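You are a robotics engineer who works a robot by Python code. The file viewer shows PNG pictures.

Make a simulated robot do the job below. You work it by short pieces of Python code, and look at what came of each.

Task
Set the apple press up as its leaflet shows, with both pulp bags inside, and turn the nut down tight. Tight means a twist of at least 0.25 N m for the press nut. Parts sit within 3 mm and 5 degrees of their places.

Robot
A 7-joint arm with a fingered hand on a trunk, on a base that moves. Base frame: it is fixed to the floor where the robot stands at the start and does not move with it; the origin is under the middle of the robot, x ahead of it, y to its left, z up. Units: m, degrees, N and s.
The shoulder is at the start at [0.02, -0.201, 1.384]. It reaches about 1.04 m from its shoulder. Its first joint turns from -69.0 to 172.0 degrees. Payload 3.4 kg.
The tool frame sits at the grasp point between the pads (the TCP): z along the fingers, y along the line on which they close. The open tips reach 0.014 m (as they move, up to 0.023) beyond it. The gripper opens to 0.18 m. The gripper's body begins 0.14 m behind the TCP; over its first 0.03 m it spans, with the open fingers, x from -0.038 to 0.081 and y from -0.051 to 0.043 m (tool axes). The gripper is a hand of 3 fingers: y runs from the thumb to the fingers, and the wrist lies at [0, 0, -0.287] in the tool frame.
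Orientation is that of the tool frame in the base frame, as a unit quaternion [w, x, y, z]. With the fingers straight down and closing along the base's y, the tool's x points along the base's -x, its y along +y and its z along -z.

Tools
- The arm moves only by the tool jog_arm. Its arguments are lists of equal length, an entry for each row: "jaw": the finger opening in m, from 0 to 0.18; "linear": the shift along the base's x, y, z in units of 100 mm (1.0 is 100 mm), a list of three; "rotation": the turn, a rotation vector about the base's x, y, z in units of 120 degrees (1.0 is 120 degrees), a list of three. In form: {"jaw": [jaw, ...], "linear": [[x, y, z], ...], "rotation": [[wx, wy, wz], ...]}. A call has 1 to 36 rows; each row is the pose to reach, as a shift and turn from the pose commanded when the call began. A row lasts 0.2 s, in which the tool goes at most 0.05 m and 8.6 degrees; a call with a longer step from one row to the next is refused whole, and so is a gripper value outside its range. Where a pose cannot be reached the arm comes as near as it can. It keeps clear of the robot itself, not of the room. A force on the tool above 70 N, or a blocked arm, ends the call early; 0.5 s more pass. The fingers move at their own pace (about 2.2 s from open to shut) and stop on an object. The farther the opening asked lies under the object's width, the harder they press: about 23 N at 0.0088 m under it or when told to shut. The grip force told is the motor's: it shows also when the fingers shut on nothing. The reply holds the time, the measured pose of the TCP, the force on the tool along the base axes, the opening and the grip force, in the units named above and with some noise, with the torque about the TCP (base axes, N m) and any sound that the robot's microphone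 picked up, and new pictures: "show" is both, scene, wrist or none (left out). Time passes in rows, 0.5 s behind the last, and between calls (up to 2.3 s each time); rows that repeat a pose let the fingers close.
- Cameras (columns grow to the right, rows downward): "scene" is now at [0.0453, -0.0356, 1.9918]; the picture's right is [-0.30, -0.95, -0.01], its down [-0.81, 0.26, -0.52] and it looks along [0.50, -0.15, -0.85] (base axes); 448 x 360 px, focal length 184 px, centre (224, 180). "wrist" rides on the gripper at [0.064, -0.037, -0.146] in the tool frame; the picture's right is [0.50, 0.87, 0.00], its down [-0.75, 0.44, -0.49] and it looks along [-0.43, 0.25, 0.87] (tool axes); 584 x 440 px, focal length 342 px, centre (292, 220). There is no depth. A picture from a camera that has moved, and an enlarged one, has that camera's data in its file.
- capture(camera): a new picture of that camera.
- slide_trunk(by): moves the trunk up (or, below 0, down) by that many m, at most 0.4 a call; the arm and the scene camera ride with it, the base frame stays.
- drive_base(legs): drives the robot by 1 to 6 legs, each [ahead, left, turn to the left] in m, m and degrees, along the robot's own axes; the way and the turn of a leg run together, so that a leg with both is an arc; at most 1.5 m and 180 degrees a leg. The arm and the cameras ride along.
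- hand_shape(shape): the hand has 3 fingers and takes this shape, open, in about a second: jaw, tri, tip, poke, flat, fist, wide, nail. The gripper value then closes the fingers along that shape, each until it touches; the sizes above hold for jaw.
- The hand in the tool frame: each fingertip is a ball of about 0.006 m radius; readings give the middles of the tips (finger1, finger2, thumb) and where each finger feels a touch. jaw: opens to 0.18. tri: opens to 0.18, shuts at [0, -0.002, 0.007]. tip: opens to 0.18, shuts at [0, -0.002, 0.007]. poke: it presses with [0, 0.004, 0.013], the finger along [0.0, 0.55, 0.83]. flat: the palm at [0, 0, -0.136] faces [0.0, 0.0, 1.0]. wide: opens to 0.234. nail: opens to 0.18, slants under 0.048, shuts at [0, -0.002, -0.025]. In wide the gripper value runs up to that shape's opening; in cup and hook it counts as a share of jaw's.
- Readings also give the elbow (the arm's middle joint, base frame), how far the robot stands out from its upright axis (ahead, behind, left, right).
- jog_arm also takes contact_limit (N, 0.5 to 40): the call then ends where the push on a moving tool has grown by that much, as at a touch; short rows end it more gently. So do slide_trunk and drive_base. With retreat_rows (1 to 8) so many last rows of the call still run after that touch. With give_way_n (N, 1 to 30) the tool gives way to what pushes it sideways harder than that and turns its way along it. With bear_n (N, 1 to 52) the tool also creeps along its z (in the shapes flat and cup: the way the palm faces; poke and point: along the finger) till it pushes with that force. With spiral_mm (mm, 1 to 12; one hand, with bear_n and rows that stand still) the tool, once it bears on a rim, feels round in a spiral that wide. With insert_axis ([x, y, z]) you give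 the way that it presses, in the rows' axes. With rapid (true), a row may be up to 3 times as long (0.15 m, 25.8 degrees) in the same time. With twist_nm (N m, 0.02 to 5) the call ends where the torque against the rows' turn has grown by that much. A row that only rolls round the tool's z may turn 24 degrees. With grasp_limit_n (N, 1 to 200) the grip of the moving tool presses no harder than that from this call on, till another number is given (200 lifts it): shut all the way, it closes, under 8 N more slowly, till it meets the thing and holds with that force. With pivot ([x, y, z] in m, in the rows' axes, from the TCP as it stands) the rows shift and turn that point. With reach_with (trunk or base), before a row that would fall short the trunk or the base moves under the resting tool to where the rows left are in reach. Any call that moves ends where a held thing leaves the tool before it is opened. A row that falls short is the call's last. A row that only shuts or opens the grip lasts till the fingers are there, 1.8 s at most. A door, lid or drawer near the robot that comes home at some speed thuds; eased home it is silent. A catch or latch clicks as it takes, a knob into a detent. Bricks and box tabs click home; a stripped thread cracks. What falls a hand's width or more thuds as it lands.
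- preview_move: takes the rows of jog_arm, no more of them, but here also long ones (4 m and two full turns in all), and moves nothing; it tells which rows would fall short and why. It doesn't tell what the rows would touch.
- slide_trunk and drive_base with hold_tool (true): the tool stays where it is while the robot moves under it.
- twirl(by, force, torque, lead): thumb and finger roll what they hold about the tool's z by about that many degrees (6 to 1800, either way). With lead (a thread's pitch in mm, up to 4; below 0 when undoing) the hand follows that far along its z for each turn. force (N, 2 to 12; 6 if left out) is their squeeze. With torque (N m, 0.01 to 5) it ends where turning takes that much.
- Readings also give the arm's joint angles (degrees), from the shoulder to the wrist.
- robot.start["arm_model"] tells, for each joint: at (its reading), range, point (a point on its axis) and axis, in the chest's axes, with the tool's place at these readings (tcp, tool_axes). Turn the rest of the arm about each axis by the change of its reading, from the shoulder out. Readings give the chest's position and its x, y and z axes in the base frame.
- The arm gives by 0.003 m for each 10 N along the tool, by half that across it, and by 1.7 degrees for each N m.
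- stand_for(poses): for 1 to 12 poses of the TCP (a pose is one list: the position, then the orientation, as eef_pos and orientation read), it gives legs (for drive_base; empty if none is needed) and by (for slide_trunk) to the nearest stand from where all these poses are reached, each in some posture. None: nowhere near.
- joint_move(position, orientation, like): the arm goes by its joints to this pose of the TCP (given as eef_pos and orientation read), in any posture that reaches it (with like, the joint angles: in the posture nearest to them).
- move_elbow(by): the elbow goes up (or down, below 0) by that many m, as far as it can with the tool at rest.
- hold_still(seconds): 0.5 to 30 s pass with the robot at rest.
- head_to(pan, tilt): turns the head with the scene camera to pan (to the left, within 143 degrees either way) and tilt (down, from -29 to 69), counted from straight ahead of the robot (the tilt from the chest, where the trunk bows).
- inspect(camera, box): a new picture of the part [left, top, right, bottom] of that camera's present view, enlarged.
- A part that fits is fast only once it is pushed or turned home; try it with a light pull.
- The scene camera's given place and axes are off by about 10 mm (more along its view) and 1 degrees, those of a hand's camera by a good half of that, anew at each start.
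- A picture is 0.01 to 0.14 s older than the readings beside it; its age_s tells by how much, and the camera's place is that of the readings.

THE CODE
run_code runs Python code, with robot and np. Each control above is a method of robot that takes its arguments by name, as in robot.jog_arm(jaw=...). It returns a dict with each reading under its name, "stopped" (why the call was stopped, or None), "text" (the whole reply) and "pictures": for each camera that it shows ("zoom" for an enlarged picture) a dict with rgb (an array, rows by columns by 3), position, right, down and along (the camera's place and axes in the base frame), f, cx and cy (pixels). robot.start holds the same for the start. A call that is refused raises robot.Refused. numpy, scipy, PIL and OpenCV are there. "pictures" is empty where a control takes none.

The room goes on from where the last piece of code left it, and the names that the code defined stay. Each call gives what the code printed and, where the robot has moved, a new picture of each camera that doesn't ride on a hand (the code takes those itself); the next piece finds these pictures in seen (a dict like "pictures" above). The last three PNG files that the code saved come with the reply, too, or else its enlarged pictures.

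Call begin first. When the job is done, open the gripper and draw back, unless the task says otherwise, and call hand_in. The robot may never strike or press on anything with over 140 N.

Request:
begin()

```text
The code runs in /workdir/runs/start0.
clock: 0.0
eef_pos: [0.2953, -0.5711, 1.1692]
orientation: [0.0, 0.0, 1.0, 0.0]
contact_force: [0.0, 0.3, 0.4]
torque: [0.01, -0.02, 0.01]
finger_gap: 0.18
grasp_force: 0.1
shape: jaw
fingertips: [[0.0826, 0.0479, 0.0071], [-0.0827, 0.0475, 0.0074], [-0.0002, -0.096, 0.0069]]
joint angles: [67.2, 110.6, -60.4, 125.3, 100.7, -92.1, -73.1]
elbow: [-0.073, -0.5718, 1.4403]
trunk travel left (down, up): [-0.49, 0.053]
robot x, y, heading: [0.0009, 0.0029, 0.2]
stands out: [0.387, 0.258, 0.239, 0.675]
chest position: [0.0025, -0.0093, 1.3836]
chest axes: [[1.0, 0.0, -0.0022], [0.0, 1.0, 0.0064], [0.0022, -0.0064, 1.0]]
head pan, tilt: [-17.5, 58.5]
at 0 s; pictures: scene
```

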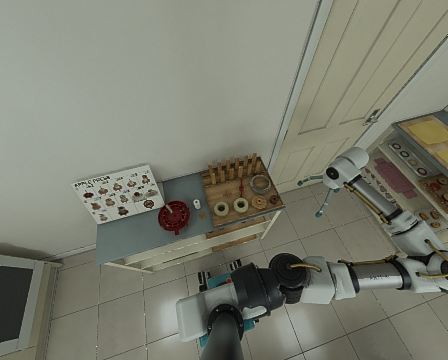

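```python
import numpy as np, json
from PIL import Image
print({k:v for k,v in robot.start.items() if k not in ('pictures','text')})
def save(p,name):
    Image.fromarray(p['rgb']).save(name)
r=robot.inspect(camera='scene',box=[70,155,170,235]); save(r['pictures']['zoom'],'a.png'); print(r['text'])
r=robot.inspect(camera='scene',box=[195,150,290,235]); save(r['pictures']['zoom'],'b.png')
r=robot.inspect(camera='scene',box=[145,180,220,245]); save(r['pictures']['zoom'],'c.png')
print({k:v for k,v in r['pictures']['zoom'].items() if k!='rgb'}, r['pictures']['zoom']['rgb'].shape)
```

```text
{'stopped': None, 'clock': 0.0, 'eef_pos': [0.2953, -0.5711, 1.1692], 'orientation': [0.0, 0.0, 1.0, 0.0], 'contact_force': [0.0, 0.3, 0.4], 'torque': [0.01, -0.02, 0.01], 'finger_gap': 0.18, 'grasp_force': 0.1, 'shape': 'jaw', 'fingertips': [[0.0826, 0.0479, 0.0071], [-0.0827, 0.0475, 0.0074], [-0.0002, -0.096, 0.0069]], 'joint angles': [67.2, 110.6, -60.4, 125.3, 100.7, -92.1, -73.1], 'elbow': [-0.073, -0.5718, 1.4403], 'trunk travel left (down, up)': [-0.49, 0.053], 'robot x, y, heading': [0.0009, 0.0029, 0.2], 'stands out': [0.387, 0.258, 0.239, 0.675], 'chest position': [0.0025, -0.0093, 1.3836], 'chest axes': [[1.0, 0.0, -0.0022], [0.0, 1.0, 0.0064], [0.0022, -0.0064, 1.0]], 'head pan, tilt': [-17.5, 58.5], 'arm_model': {'at': [67.2, 110.59, -60.38, 125.27, 100.68, -92.09, -73.13], 'range': [[-66.0, 170.0], [-23.0, 147.0], [-147.0, 147.0], [2.0, 144.0], [-164.0, 164.0], [-115.0, 115.0], [-172.0, 172.0]], 'point': [[0.0191, -0.1173, 0.0013], [0.0191, -0.1922, 0.0018], [-0.0183, -0.3001, 0.0182], [-0.0754, -0.5618, 0.0611], [0.0422, -0.5589, 0.0714], [0.2924, -0.5521, 0.0806], [0.2925, -0.5529, 0.0256]], 'axis': [[0.0, -1.0, 0.0064], [-0.3869, -0.0059, -0.9221], [-0.3244, -0.9352,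 0.142], [-0.0902, 0.1801, 0.9795], [0.9561, 0.291, 0.0346], [0.2907, -0.9567, 0.0134], [0.0022, -0.0134, -0.9999]], 'slides': [False, False, False, False, False, False, False], 'tcp': [0.293, -0.556, -0.2066], 'tool_axes': [[-1.0, -0.0006, -0.0022], [-0.0006, 0.9999, -0.0134], [0.0022, -0.0134, -0.9999]]}}
4.48 times; it has an f, cx and cy of its own
{'position': array([ 0.0453, -0.0356,  1.9918]), 'right': array([-0.3015, -0.9535, -0.0059]), 'down': array([-0.8133,  0.2604, -0.5203]), 'along': array([ 0.4976, -0.1521, -0.854 ]), 'f': 1019.5, 'cx': 453.8, 'cy': 0.0, 'age_s': 0.106} (360, 448, 3)
at 0 s; pictures: a.png, b.png, c.png
```

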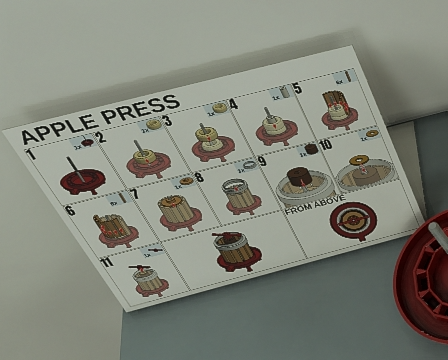

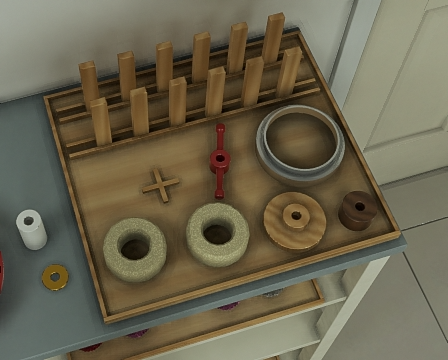

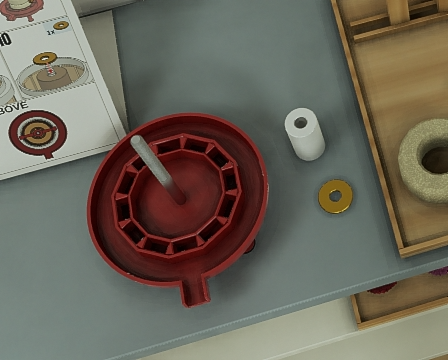

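```python
def zoom(cam,box,name,scale=2):
    r=robot.inspect(camera=cam,box=box); p=r['pictures']['zoom']
    im=Image.fromarray(p['rgb']); 
    if scale!=1: im=im.resize((im.width*scale,im.height*scale),Image.LANCZOS)
    im.save(name); return p
zoom('scene',[72,170,127,214],'a.png');zoom('scene',[112,160,167,204],'b.png');zoom('scene',[88,190,143,234],'c.png')
```

```text
at 0 s; pictures: a.png, b.png, c.png
```

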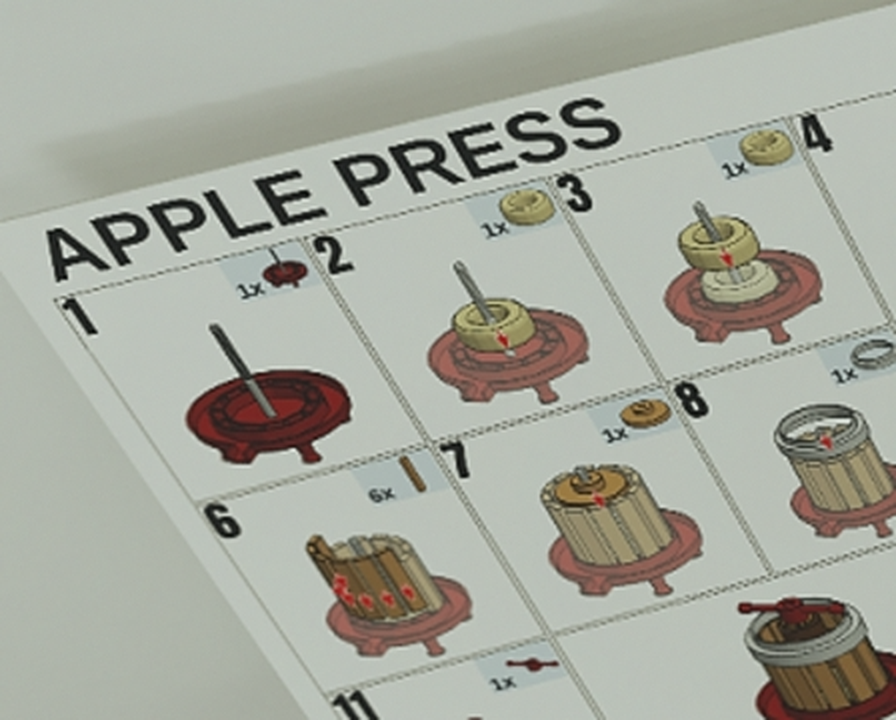

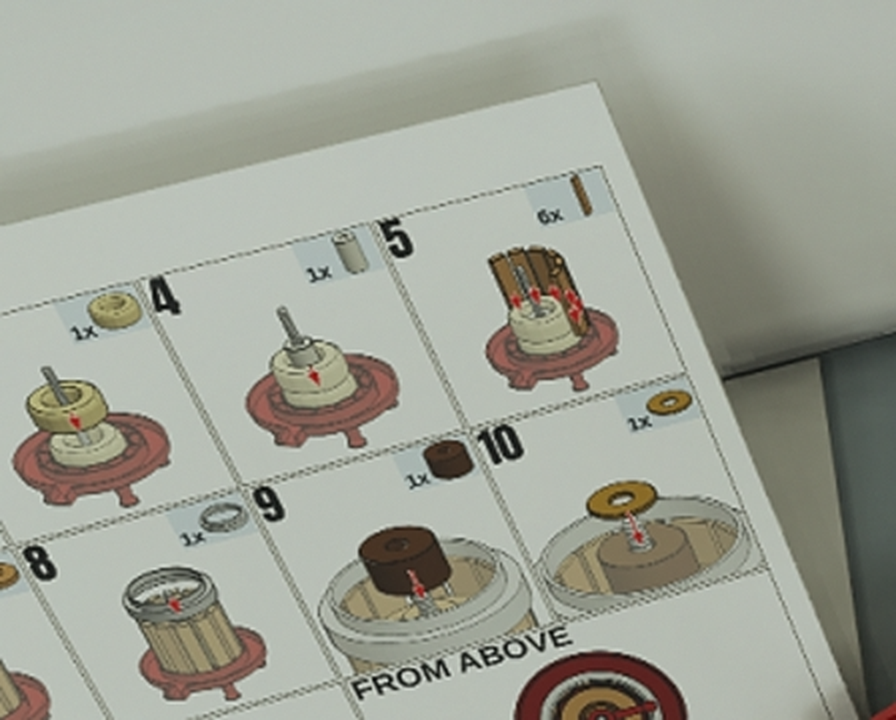

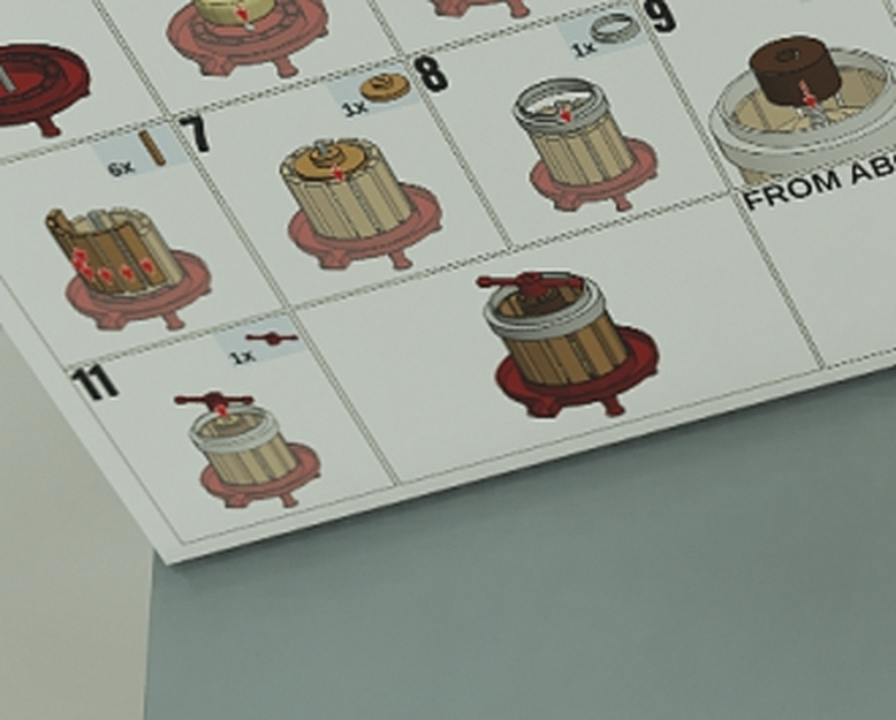

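```python
from scipy.spatial.transform import Rotation as Rot
import cv2, time
np.set_printoptions(precision=4,suppress=True,linewidth=160)
def q2R(q): return Rot.from_quat([q[1],q[2],q[3],q[0]])
def R2q(R):
    q=R.as_quat(); return [float(q[3]),float(q[0]),float(q[1]),float(q[2])]
def ray(p,u,v):
    d=np.array(p['right'])*(u-p['cx'])/p['f']+np.array(p['down'])*(v-p['cy'])/p['f']+np.array(p['along'])
    return np.array(p['position']),d/np.linalg.norm(d)
def onz(p,u,v,z):
    o,d=ray(p,u,v); return o+d*(z-o[2])/d[2]
def proj(p,X):
    X=np.asarray(X,float)-np.array(p['position']); w=X@np.array(p['along'])
    return np.stack([p['cx']+p['f']*(X@np.array(p['right']))/w,p['cy']+p['f']*(X@np.array(p['down']))/w],-1)
def tri(obs):
    A=np.zeros((3,3));b=np.zeros(3)
    for p,u,v in obs:
        o,d=ray(p,u,v);M=np.eye(3)-np.outer(d,d);A+=M;b+=M@o
    X=np.linalg.solve(A,b)
    return X,[np.round(proj(p,X)-[u,v],1).tolist() for p,u,v in obs]
r=robot.capture(camera='wrist'); print(r['text']); save(r['pictures']['wrist'],'a.png')
print({k:v for k,v in r['pictures']['wrist'].items() if k!='rgb'}); print(r.keys())
S0=robot.start['pictures']['scene']
for z in (0.7,0.8,0.9):
    print(z,onz(S0,174,214,z),onz(S0,240,195,z),onz(S0,97,263,z),onz(S0,286,206,z))
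print('floor',onz(S0,262,238,0),onz(S0,150,270,0))
```

```text
taken
{'position': array([ 0.2293, -0.6086,  1.3144]), 'right': array([-0.5007,  0.8656,  0.0001]), 'down': array([0.7539, 0.436 , 0.4914]), 'along': array([ 0.4253,  0.2462, -0.8709]), 'f': 342.5, 'cx': 292.0, 'cy': 220.0, 'age_s': 0.076}
dict_keys(['stopped', 'text', 'taken', 'pictures'])
0.7 [0.63   0.1754 0.7   ] [ 0.6288 -0.3435  0.7   ] [0.449  0.7066 0.7   ] [ 0.4361 -0.6422  0.7   ]
0.8 [0.5847 0.1591 0.8   ] [ 0.5836 -0.3196  0.8   ] [0.4177 0.6491 0.8   ] [ 0.4059 -0.5952  0.8   ]
0.9 [0.5394 0.1428 0.9   ] [ 0.5385 -0.2958  0.9   ] [0.3865 0.5917 0.9   ] [ 0.3756 -0.5483  0.9   ]
floor [ 0.3954 -0.5572  0.    ] [0.4437 0.61   0.    ]
at 0 s; pictures: a.png
```

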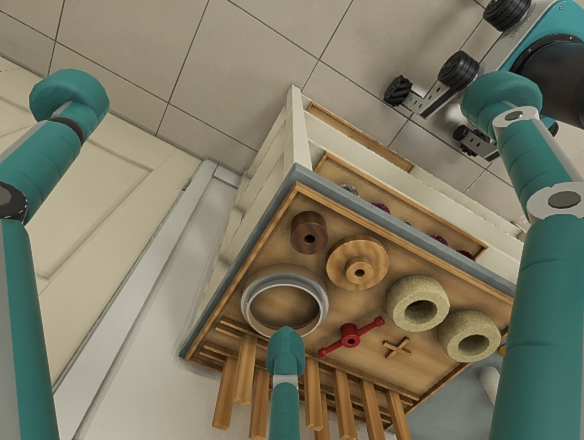

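```python
W0=r['pictures']['wrist']
Zs=zoom('scene',[195,150,290,235],'a.png',2)
Zw=zoom('wrist',[220,170,520,396],'b.png',2)
print(Zs['rgb'].shape,Zw['rgb'].shape)
```

```text
(360, 448, 3) (440, 584, 3)
at 0 s; pictures: a.png, b.png
```

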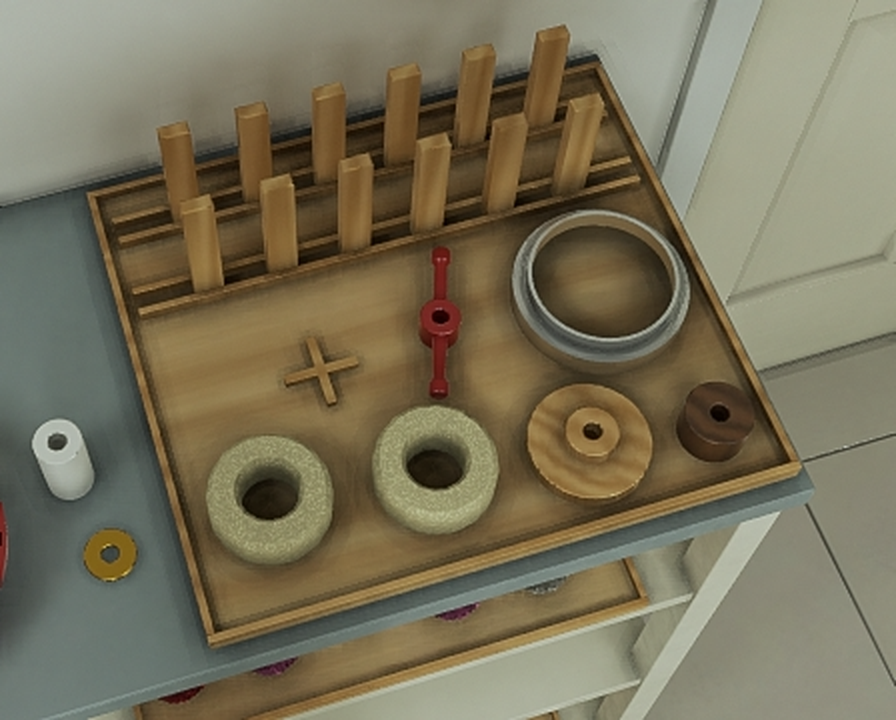

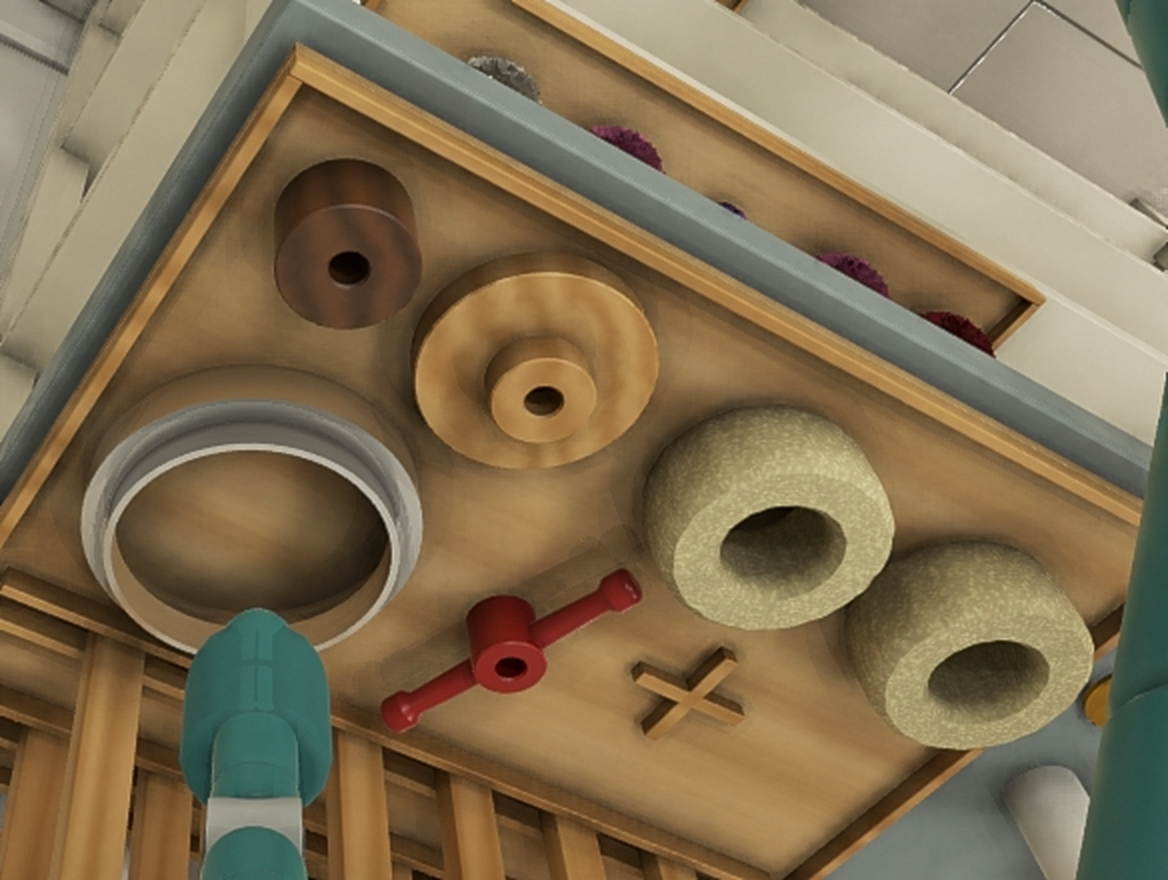

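```python
pts={'block':((720,412),(349,267)),'plate':((593,430),(543,400)),'nut':((440,316),(510,667)),'cross':((321,369),(688,699)),'traycorner':((802,466),(297,47)),'bag2':((436,461),(783,552)),'bag1':((268,491),(988,681))}
for k,(a,b) in pts.items():
    print(k,*tri([(Zs,a[0]/2,a[1]/2),(Zw,b[0]/2,b[1]/2)]))
```

```text
block [ 0.4196 -0.4759  0.9578] [[0.4, 2.7], [-3.6, 4.9]]
plate [ 0.4379 -0.3854  0.948 ] [[0.4, 2.8], [-3.5, 4.8]]
nut [ 0.5631 -0.3126  0.94  ] [[-0.1, 4.3], [-5.1, 6.3]]
cross [ 0.5593 -0.2158  0.9173] [[0.1, 3.7], [-3.9, 5.2]]
traycorner [ 0.37   -0.5234  0.9367] [[0.7, 2.4], [-3.0, 4.9]]
bag2 [ 0.4499 -0.2674  0.9493] [[0.4, 2.4], [-2.8, 3.8]]
bag1 [ 0.466  -0.1453  0.9447] [[0.4, 2.7], [-2.8, 3.9]]
at 0 s; pictures: none, as the robot has not moved
```

```python
for i in range(3):
    r=robot.hold_still(seconds=0.5); print(r['eef_pos'],r['orientation'],r['contact_force'],r['torque'],r['robot x, y, heading'])
print(r['text'])
Rdown=q2R([0,0,1,0])
def Ryaw(a): return Rot.from_euler('z',a,degrees=True)*Rdown
for P in ([0.535,0.14,1.0],[0.535,0.14,1.22],[0.68,-0.15,1.03],[0.65,-0.48,1.03],[0.42,-0.476,0.94]):
    poses=[P+R2q(Ryaw(a)) for a in range(-150,181,30)]
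    r=robot.stand_for(poses=poses); print(P,r['text'])
```

```text
[0.2953, -0.5713, 1.1688] [-0.001, 0.0, 1.0, 0.0] [-0.6, 0.4, -0.1] [-0.01, 0.02, 0.02] [0.0009, 0.0029, 0.2]
[0.2953, -0.5713, 1.1687] [-0.001, 0.0, 1.0, 0.0] [0.1, -0.5, -0.4] [-0.02, -0.01, 0.01] [0.0009, 0.0029, 0.2]
[0.2953, -0.5712, 1.1688] [-0.001, 0.0, 1.0, 0.0] [-0.1, 0.4, -0.6] [0.01, 0.0, 0.0] [0.0009, 0.0029, 0.2]
clock: 1.5
eef_pos: [0.2953, -0.5712, 1.1688]
orientation: [-0.001, 0.0, 1.0, 0.0]
contact_force: [-0.1, 0.4, -0.6]
mean force: [-0.13, 0.23, -0.11]
torque: [0.01, 0.0, 0.0]
finger_gap: 0.18
grasp_force: 0.1
shape: jaw
fingertips: [[0.0826, 0.0479, 0.0071], [-0.0827, 0.0475, 0.0074], [-0.0002, -0.096, 0.0069]]
joint angles: [67.2, 110.6, -60.4, 125.2, 100.7, -92.1, -73.2]
elbow: [-0.073, -0.5718, 1.4403]
trunk travel left (down, up): [-0.49, 0.053]
robot x, y, heading: [0.0009, 0.0029, 0.2]
stands out: [0.387, 0.258, 0.239, 0.675]
chest position: [0.0025, -0.0093, 1.3836]
chest axes: [[1.0, 0.0, -0.0022], [0.0, 1.0, 0.0064], [0.0022, -0.0064, 1.0]]
head pan, tilt: [-17.5, 58.5]
[0.535, 0.14, 1.0] legs: [[0.075, 0.0, 0.0]]
by: 0.0
[0.535, 0.14, 1.22] legs: [[0.0, 0.075, 0.0]]
by: 0.0
[0.68, -0.15, 1.03] legs: [[0.075, 0.0, 0.0]]
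by: 0.0
[0.65, -0.48, 1.03] legs: [[0.075, -0.075, 0.0]]
by: 0.0
[0.42, -0.476, 0.94] legs: []
by: 0.0
at 2 s; pictures: scene
```

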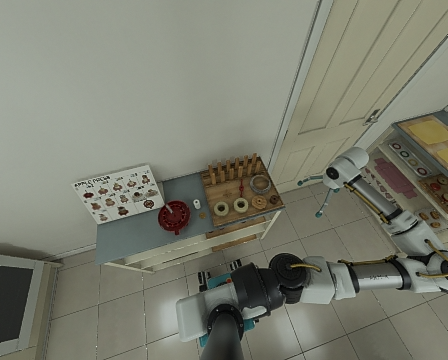

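```python
class St: pass
st=St(); st.r=r=robot.hold_still(seconds=0.5); st.p=np.array([0.2953,-0.5711,1.1692]); st.R=Rdown; st.jaw=0.18
def meas(r=None):
    r=r or st.r
    return np.array(r['eef_pos']),q2R(r['orientation'])
def yawof(R):
    x=R.apply([1,0,0]); return float(np.degrees(np.arctan2(-x[1],-x[0])))
def brief(r=None,tag=''):
    r=r or st.r; p,R=meas(r); z=R.apply([0,0,1])
    print(tag,'p',p,'yaw %.1f'%yawof(R),'z',np.round(z,3),'F',r.get('mean force',r['contact_force']),'T',r['torque'],'gap',r['finger_gap'],'g',r['grasp_force'],'| stop:',r['stopped'])
    extra=[l for l in r['text'].split('\n') if l.split(':')[0] not in ('clock','eef_pos','orientation','contact_force','mean force','torque','finger_gap','grasp_force','shape','fingertips','joint angles','elbow','trunk travel left (down, up)','robot x, y, heading','stands out','chest position','chest axes','head pan, tilt')]
    if extra: print('    ',' / '.join(extra))
def jog(poses,jaws,**kw):
    # poses: list of (p,R) absolute
    lin=[((np.array(p)-st.p)/0.1).tolist() for p,R in poses]
    rot=[(np.degrees((R*st.R.inv()).as_rotvec())/120).tolist() for p,R in poses]
    r=robot.jog_arm(jaw=[float(j) for j in jaws],linear=lin,rotation=rot,**kw)
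    st.r=r; st.jaw=jaws[-1]
    if r['stopped'] or any(k in kw for k in('bear_n','give_way_n','spiral_mm')):
        st.p,st.R=meas(r)
    else:
        st.p,st.R=np.array(poses[-1][0],float),poses[-1][1]
    return r
def move(p=None,R=None,jaw=None,step=0.03,astep=7,hold=0,quiet=False,**kw):
    p=st.p.copy() if p is None else np.array(p,float); R=st.R if R is None else (Ryaw(R) if np.isscalar(R) else R); jaw=st.jaw if jaw is None else jaw
    p0,R0=st.p.copy(),st.R; rv=(R*R0.inv()).as_rotvec()
    n=max(1,int(np.ceil(max(np.linalg.norm(p-p0)/step,np.degrees(np.linalg.norm(rv))/astep))))
    poses=[(p0+(p-p0)*i/n,Rot.from_rotvec(rv*i/n)*R0) for i in range(1,n+1)]+[(p,R)]*hold
    while poses:
        k=min(36,len(poses),int(150/max(np.degrees(np.linalg.norm(rv))/n,1e-3)))
        r=jog(poses[:k],[jaw]*k,**kw); poses=poses[k:]
        if r['stopped']: break
    if not quiet or r['stopped']: brief(r)
    return r
def rel(d,**kw): return move(st.p+np.array(d,float),**kw)
def still(t=0.5,quiet=False):
    st.r=robot.hold_still(seconds=t)
    if not quiet: brief()
    return st.r
shots={}
def snap(name,file=None,scale=2):
    still(0.5,True)
    p=robot.capture(camera='wrist')['pictures']['wrist']; p['tcp']=meas(); p['tips']=st.r['fingertips']; shots[name]=p
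    if file: Image.fromarray(p['rgb']).resize((584*scale,440*scale),Image.LANCZOS).save(file)
    return p
move([0.36,-0.45,1.22]); move([0.5,-0.32,1.2]); print(st.r['joint angles'],st.r['elbow'])
snap('t1','a.png')
```

```text
p [ 0.3567 -0.4484  1.2183] yaw 0.1 z [-0.002 -0.    -1.   ] F [-0.8, 0.4, 0.2] T [0.01, -0.03, 0.03] gap 0.18 g 0.2 | stop: None
     joints allow a turn about the tool's z of: [220.0, -120.0]
 p [ 0.4982 -0.3181  1.1999] yaw -0.0 z [-0.004  0.    -1.   ] F [0.2, 0.1, 0.5] T [0.03, -0.01, 0.0] gap 0.18 g 0.1 | stop: None
     joints allow a turn about the tool's z of: [210.0, -130.0]
[81.2, 62.8, -63.9, 117.8, 94.9, -108.3, -35.2] [0.2224, -0.53, 1.3782]
at 7 s; pictures: scene, a.png
```

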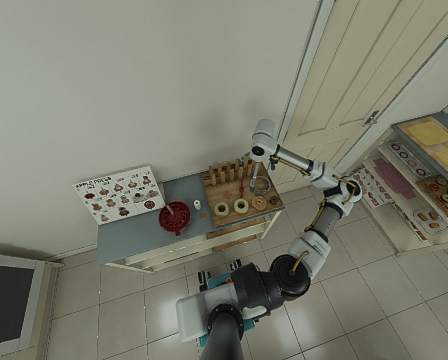

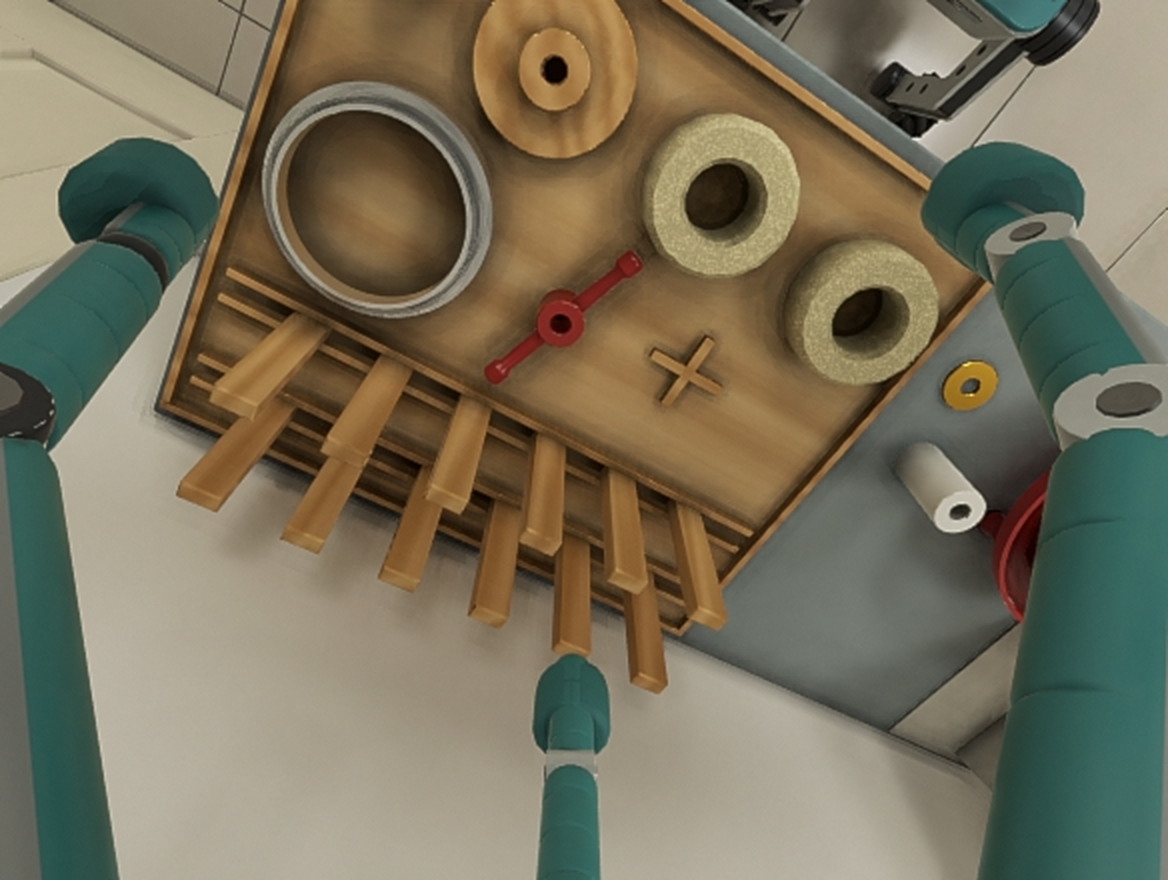

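```python
brief(); p=shots['t1']
print('tray back corners',onz(p,683/2,633/2,0.925),onz(p,160/2,408/2,0.925),'table back',onz(p,890/2,730/2,0.91))
move([0.48,-0.2,1.14],0); snap('t2'); brief()
move(R=60); snap('t3'); brief()
move(R=120); snap('t4','a.png'); brief()
move(R=180); snap('t5','b.png'); brief()
move(R=60);move(R=-60); snap('t6'); brief()
move(R=-110); snap('t7','c.png'); brief(); print(st.r['joint angles'])
```

```text
p [ 0.4987 -0.3177  1.2   ] yaw -0.0 z [-0.002  0.    -1.   ] F [-0.15, 0.39, 0.02] T [-0.03, -0.03, -0.01] gap 0.18 g 0.2 | stop: None
tray back corners [ 0.7594 -0.0716  0.925 ] [ 0.7633 -0.5015  0.925 ] table back [0.7775 0.1827 0.91  ]
 p [ 0.4798 -0.1988  1.139 ] yaw -0.0 z [-0.002  0.    -1.   ] F [-1.2, 0.0, 0.4] T [0.01, 0.01, 0.0] gap 0.18 g 0.0 | stop: None
     joints allow a turn about the tool's z of: [190.0, -150.0]
 p [ 0.4799 -0.1989  1.139 ] yaw -0.0 z [-0.002  0.    -1.   ] F [-0.22, 0.42, -0.08] T [-0.01, 0.02, 0.03] gap 0.18 g 0.1 | stop: None
 p [ 0.4785 -0.1982  1.1405] yaw 60.0 z [-0.     0.004 -1.   ] F [0.1, 0.3, -0.4] T [0.01, 0.01, -0.02] gap 0.18 g 0.2 | stop: None
     joints allow a turn about the tool's z of: [250.0, -90.0]
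 p [ 0.4785 -0.1981  1.1405] yaw 60.0 z [ 0.001  0.005 -1.   ] F [0.22, 0.08, -0.05] T [0.01, 0.01, 0.04] gap 0.18 g 0.1 | stop: None
 p [ 0.4784 -0.1981  1.14  ] yaw 120.2 z [-0.002  0.001 -1.   ] F [0.4, 1.1, 0.2] T [0.0, -0.01, 0.02] gap 0.18 g 0.1 | stop: None
     joints allow a turn about the tool's z of: [310.0, -30.0]
 p [ 0.4784 -0.198   1.1399] yaw 120.2 z [-0.002  0.001 -1.   ] F [0.22, 0.03, 0.15] T [0.0, 0.0, 0.03] gap 0.18 g 0.1 | stop: None
 p [ 0.4784 -0.1986  1.1404] yaw 153.3 z [-0.003  0.005 -1.   ] F [1.0, -0.7, 0.0] T [0.02, 0.0, 0.03] gap 0.18 g 0.1 | stop: None
     out of reach, approached as far as the arm can: row 6 (row 6: joint 7 at its end (1 is at the shoulder); short by 0.0 m and 7.0 degrees) / joints allow a turn about the tool's z of: [340.0, 0.0]
 p [ 0.4781 -0.1982  1.1402] yaw 153.3 z [-0.003  0.005 -1.   ] F [-0.06, -0.05, -0.02] T [0.01, 0.02, 0.0] gap 0.18 g 0.1 | stop: None
 p [ 0.4781 -0.1985  1.14  ] yaw 33.2 z [-0.005 -0.004 -1.   ] F [-1.5, -0.1, -0.8] T [0.04, -0.02, -0.02] gap 0.18 g 0.0 | stop: None
     joints allow a turn about the tool's z of: [220.0, -120.0]
 p [ 0.4786 -0.1975  1.141 ] yaw -86.8 z [-0.003  0.006 -1.   ] F [-0.7, -0.7, -0.9] T [-0.01, 0.02, 0.01] gap 0.18 g 0.0 | stop: None
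     joints allow a turn about the tool's z of: [100.0, -240.0]
 p [ 0.4787 -0.1975  1.141 ] yaw -86.8 z [-0.004  0.004 -1.   ] F [0.05, 0.04, 0.06] T [0.01, -0.02, 0.02] gap 0.18 g 0.0 | stop: None
 p [ 0.4775 -0.1976  1.1397] yaw -136.8 z [-0.003  0.007 -1.   ] F [-0.1, -0.7, 0.2] T [0.01, -0.02, 0.02] gap 0.18 g 0.0 | stop: None
     joints allow a turn about the tool's z of: [50.0, -290.0]
 p [ 0.4774 -0.1974  1.1397] yaw -136.8 z [-0.003  0.007 -1.   ] F [-0.01, 0.21, -0.01] T [-0.04, 0.03, 0.01] gap 0.18 g 0.0 | stop: None
[77.9, 52.9, -69.2, 125.8, 90.5, -103.1, 118.3]
at 29 s; pictures: scene, a.png, b.png, c.png
```

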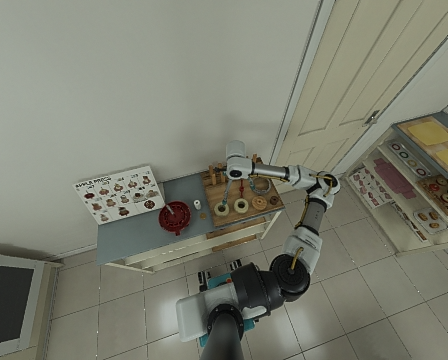

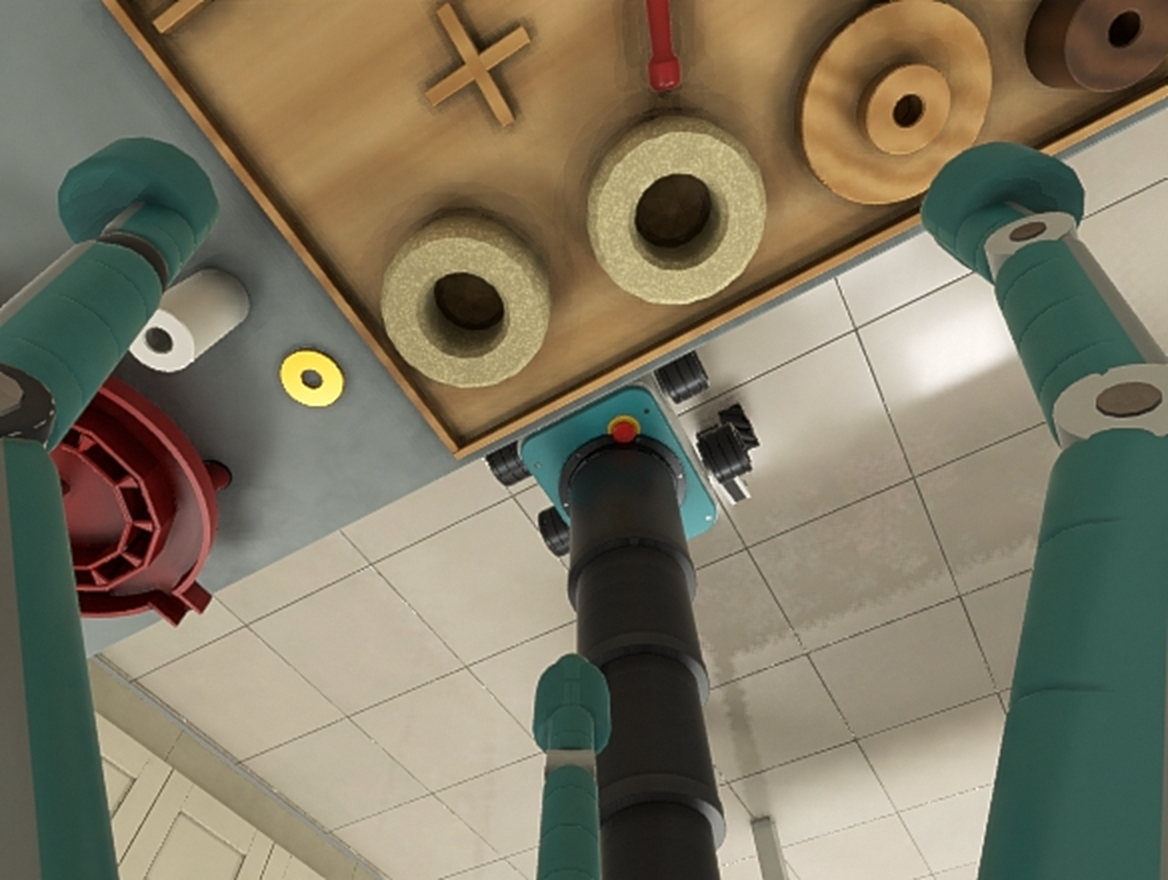

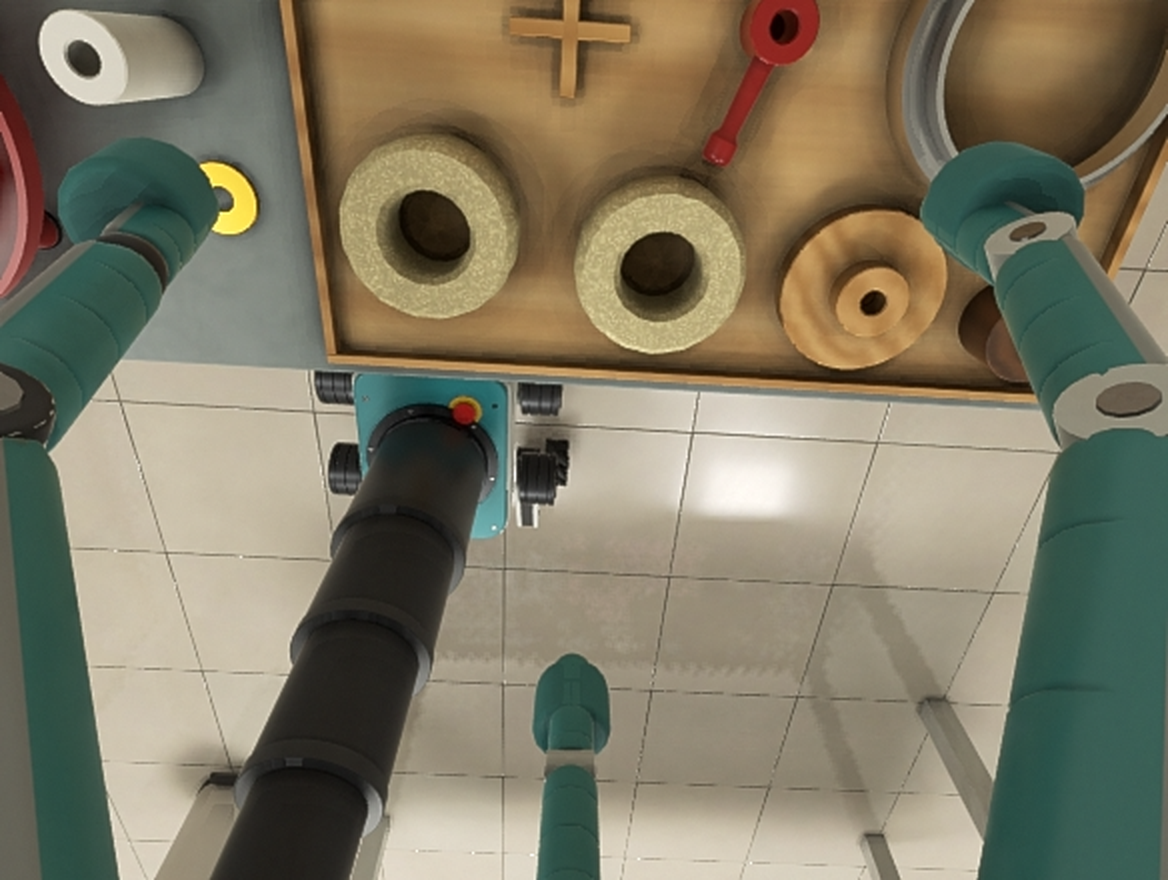

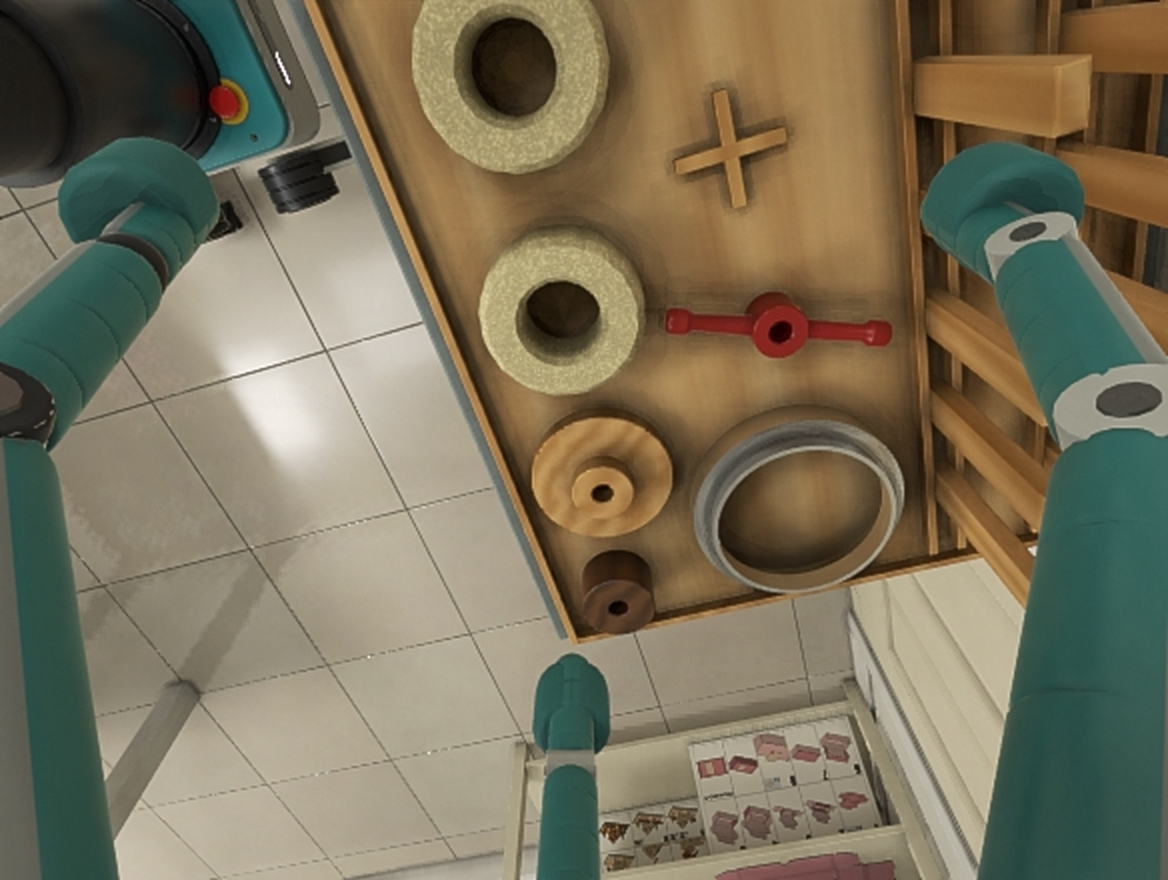

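```python
def sync():
    still(0.5,True); st.p,st.R=meas()
_jog=jog
def jog(poses,jaws,**kw):
    r=_jog(poses,jaws,**kw)
    if 'out of reach' in r['text']:
        st.p,st.R=meas(r); r['stopped']=r['stopped'] or 'out of reach'
    return r
sync()
def show(name,file,scale=2):
    p=shots[name] if isinstance(name,str) else name
    im=Image.fromarray(p['rgb']); im.resize((im.width*scale,im.height*scale),Image.LANCZOS).save(file)
show('t2','a.png');show('t3','b.png');show('t6','c.png')
```

```text
at 29 s; pictures: scene, a.png, b.png, c.png
```

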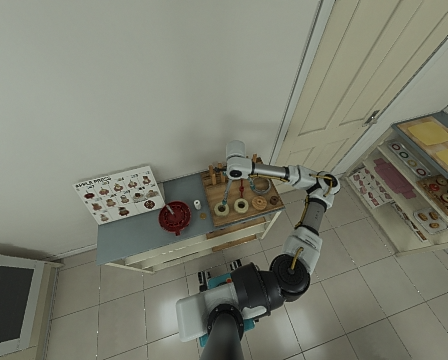

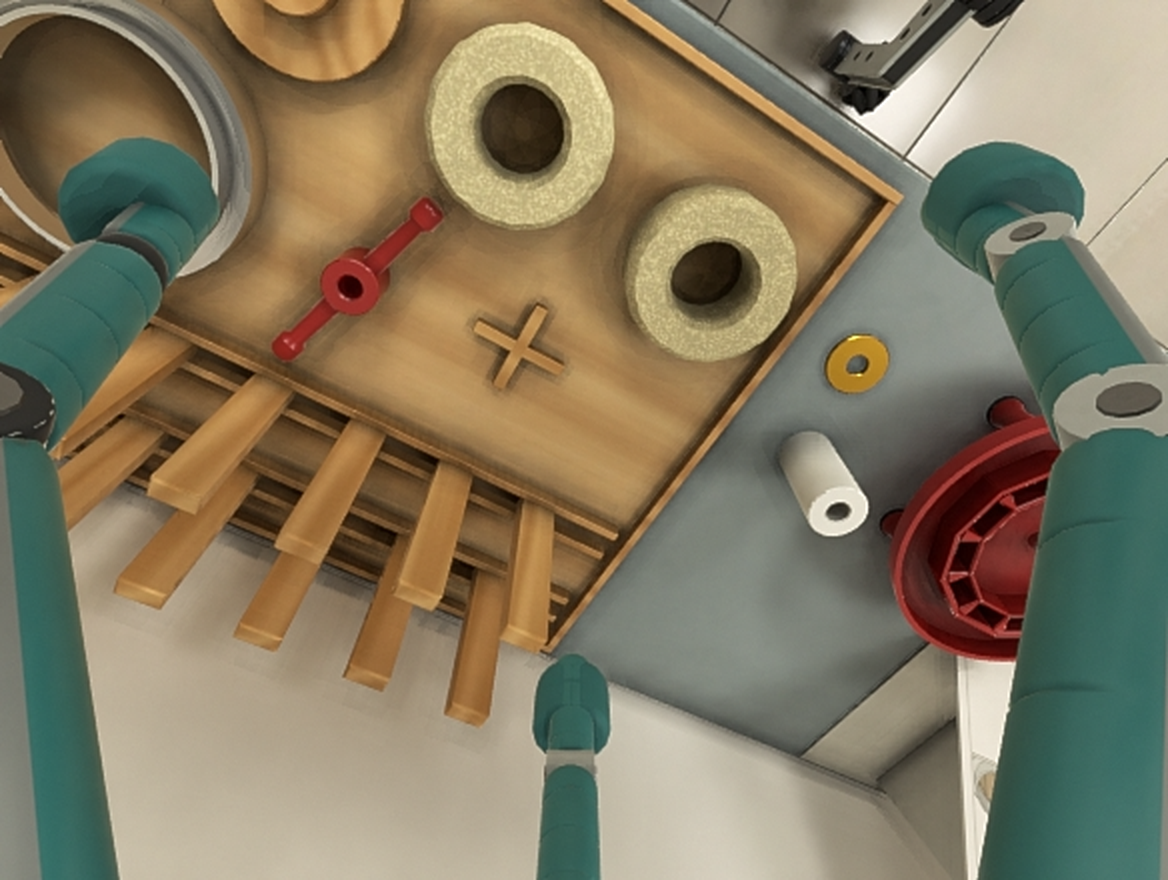

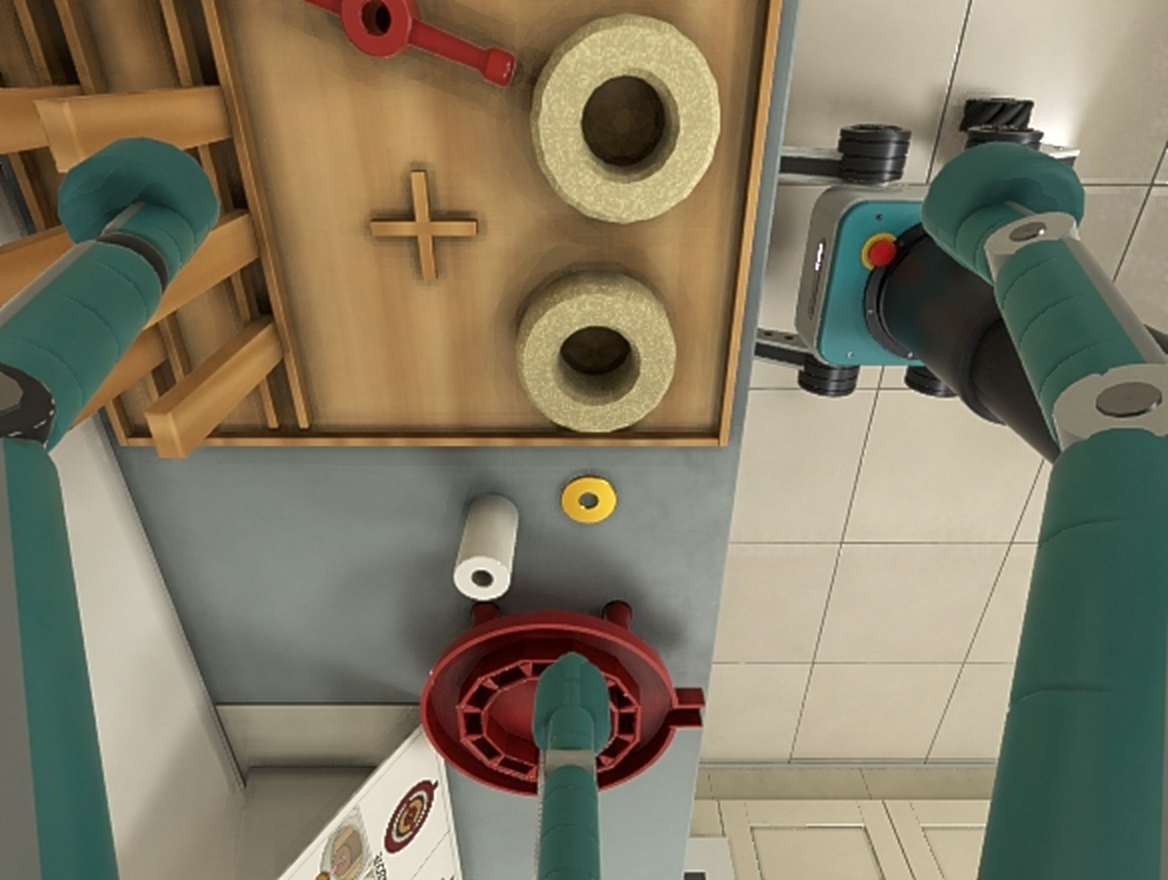

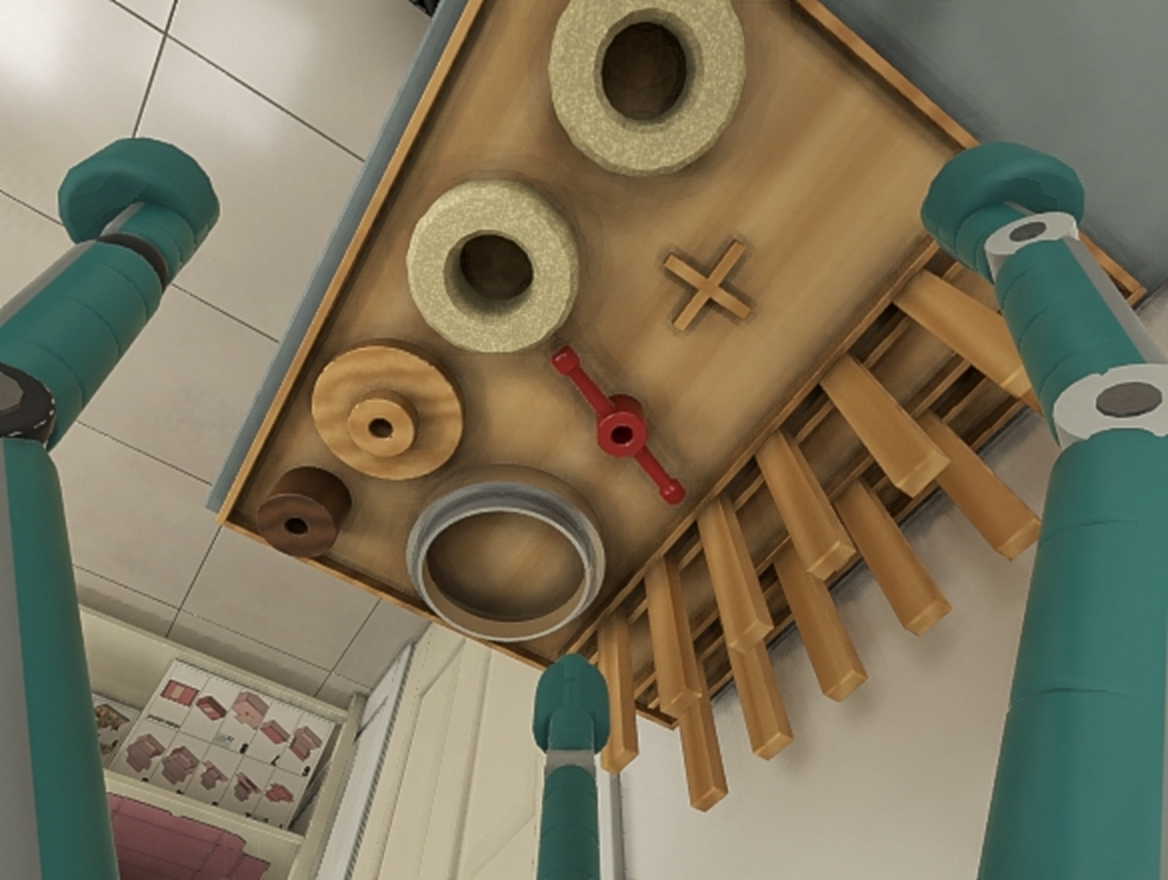

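```python
from scipy.optimize import least_squares
OBS={'t1':dict(plate=(554,70),nut=(561,323),cross=(685,371),washer=(970,385),sleeve=(959,511)),
't2':dict(nut=(350,287),cross=(519,347),washer=(857,364),sleeve=(838,511),tc=(903,197)),
't3':dict(nut=(376,18),cross=(424,228),washer=(589,499),sleeve=(482,578),tc=(727,446)),
't4':dict(plate=(908,110),block=(1124,29),cross=(478,66),washer=(312,378),sleeve=(158,340),tc=(458,457)),
't5':dict(plate=(873,302),nut=(783,25),cross=(570,29),sleeve=(83,59),tc=(328,364)),
't6':dict(plate=(380,428),block=(296,526),nut=(622,433),cross=(707,286)),
't7':dict(plate=(602,492),block=(619,607),nut=(780,331),cross=(730,150))}
def corr(p,c):
    M=np.stack([p['right'],p['down'],p['along']],1)
    U,_,Vt=np.linalg.svd(M); M=U@Vt
    M2=M@Rot.from_rotvec(c[:3]).as_matrix()
    q=dict(p); q['position']=np.array(p['position'])+M@c[3:6]; q['right'],q['down'],q['along']=M2.T
    if len(c)>6: q['f']=p['f']*(1+c[6])
    return q
names=sorted({k for o in OBS.values() for k in o})
X0=np.array([tri([(shots[s],o[k][0]/2,o[k][1]/2) for s,o in OBS.items() if k in o])[0] for k in names])
for nc in (6,7):
    def res(x):
        out=[]
        for s,o in OBS.items():
            q=corr(shots[s],x[:nc])
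            for k,uv in o.items():
                i=names.index(k); out+=list(proj(q,x[nc+3*i:nc+3*i+3])-np.array(uv)/2)
        return np.array(out)
    x0=np.r_[np.zeros(nc),X0.ravel()]; print('rms0',res(x0).std())
    sol=least_squares(res,x0); print('rms',sol.fun.std(),np.degrees(sol.x[:3]),sol.x[3:nc])
    cov=np.linalg.inv(sol.jac.T@sol.jac)*sol.fun.var(); print(np.sqrt(np.diag(cov))[:nc+3])
    for i,k in enumerate(names): print(k,sol.x[nc+3*i:nc+3*i+3])
    if nc==6: CAL=sol.x[:6].copy()
```

```text
rms0 2.670977983110326
rms 0.4950894947008094 [-0.2492  0.2976 -0.144 ] [ 0.0028 -0.0054 -0.0003]
[0.0024 0.0026 0.003  0.0009 0.029  0.0507 0.0011 0.0016 0.0583]
block [ 0.4299 -0.4572  0.9223]
cross [ 0.564  -0.1893  0.8915]
nut [ 0.5714 -0.2883  0.9117]
plate [ 0.4445 -0.3637  0.917 ]
sleeve [0.539  0.0179 0.948 ]
tc [ 0.3815 -0.0524  0.9002]
washer [0.4702 0.0011 0.8843]
rms0 2.670977983110326
rms 0.482843203285292 [-0.0681  0.1264  0.0066] [ 0.0037 -0.0047  0.0051 -0.0121]
[0.0029 0.003  0.0032 0.001  0.0284 0.0497 0.0064 0.0012 0.0017 0.057 ]
block [ 0.4289 -0.4565  0.9217]
cross [ 0.5642 -0.1896  0.8899]
nut [ 0.571  -0.2886  0.9106]
plate [ 0.4439 -0.3637  0.9159]
sleeve [0.5395 0.0173 0.9475]
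tc [ 0.3817 -0.0514  0.898 ]
washer [0.4708 0.0027 0.881 ]
at 29 s; pictures: none, as the robot has not moved
```

```python
def Rt(yaw,tx=0,ty=0): return Rot.from_rotvec(np.radians([tx,ty,0]))*Ryaw(yaw)
move([0.48,-0.2,1.16],-30,quiet=True)
move([0.5,-0.2,1.13],Rt(-30,0,20)); snap('t8','a.png'); print(st.r['joint angles'])
move([0.48,-0.22,1.14],Rt(0,22,0)); snap('t9','b.png'); print(st.r['joint angles'])
move([0.48,-0.14,1.14],Rt(30,-25,0)); snap('t10','c.png'); print(st.r['joint angles'])
```

```text
p [ 0.5015 -0.2016  1.1314] yaw -31.4 z [-0.341 -0.001 -0.94 ] F [-0.6, -0.5, 0.0] T [-0.02, 0.02, 0.01] gap 0.18 g 0.0 | stop: None
     joints allow a turn about the tool's z of: [180.0, -170.0]
[89.8, 43.5, -83.7, 100.6, 108.0, -106.4, 0.5]
 p [ 0.4826 -0.2206  1.1401] yaw -0.2 z [-0.001  0.381 -0.925] F [-1.0, -0.1, 0.8] T [0.04, -0.02, -0.02] gap 0.18 g 0.1 | stop: None
     joints allow a turn about the tool's z of: [210.0, -130.0]
[81.0, 68.5, -72.7, 122.2, 104.9, -81.3, -36.3]
 p [ 0.4807 -0.1394  1.1396] yaw 27.7 z [ 0.002 -0.414 -0.91 ] F [0.7, -0.5, -1.0] T [0.0, -0.03, 0.03] gap 0.18 g 0.0 | stop: None
     joints allow a turn about the tool's z of: [220.0, -140.0]
[100.5, 29.7, -100.4, 118.8, 94.4, -105.8, -32.2]
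at 41 s; pictures: scene, a.png, b.png, c.png
```

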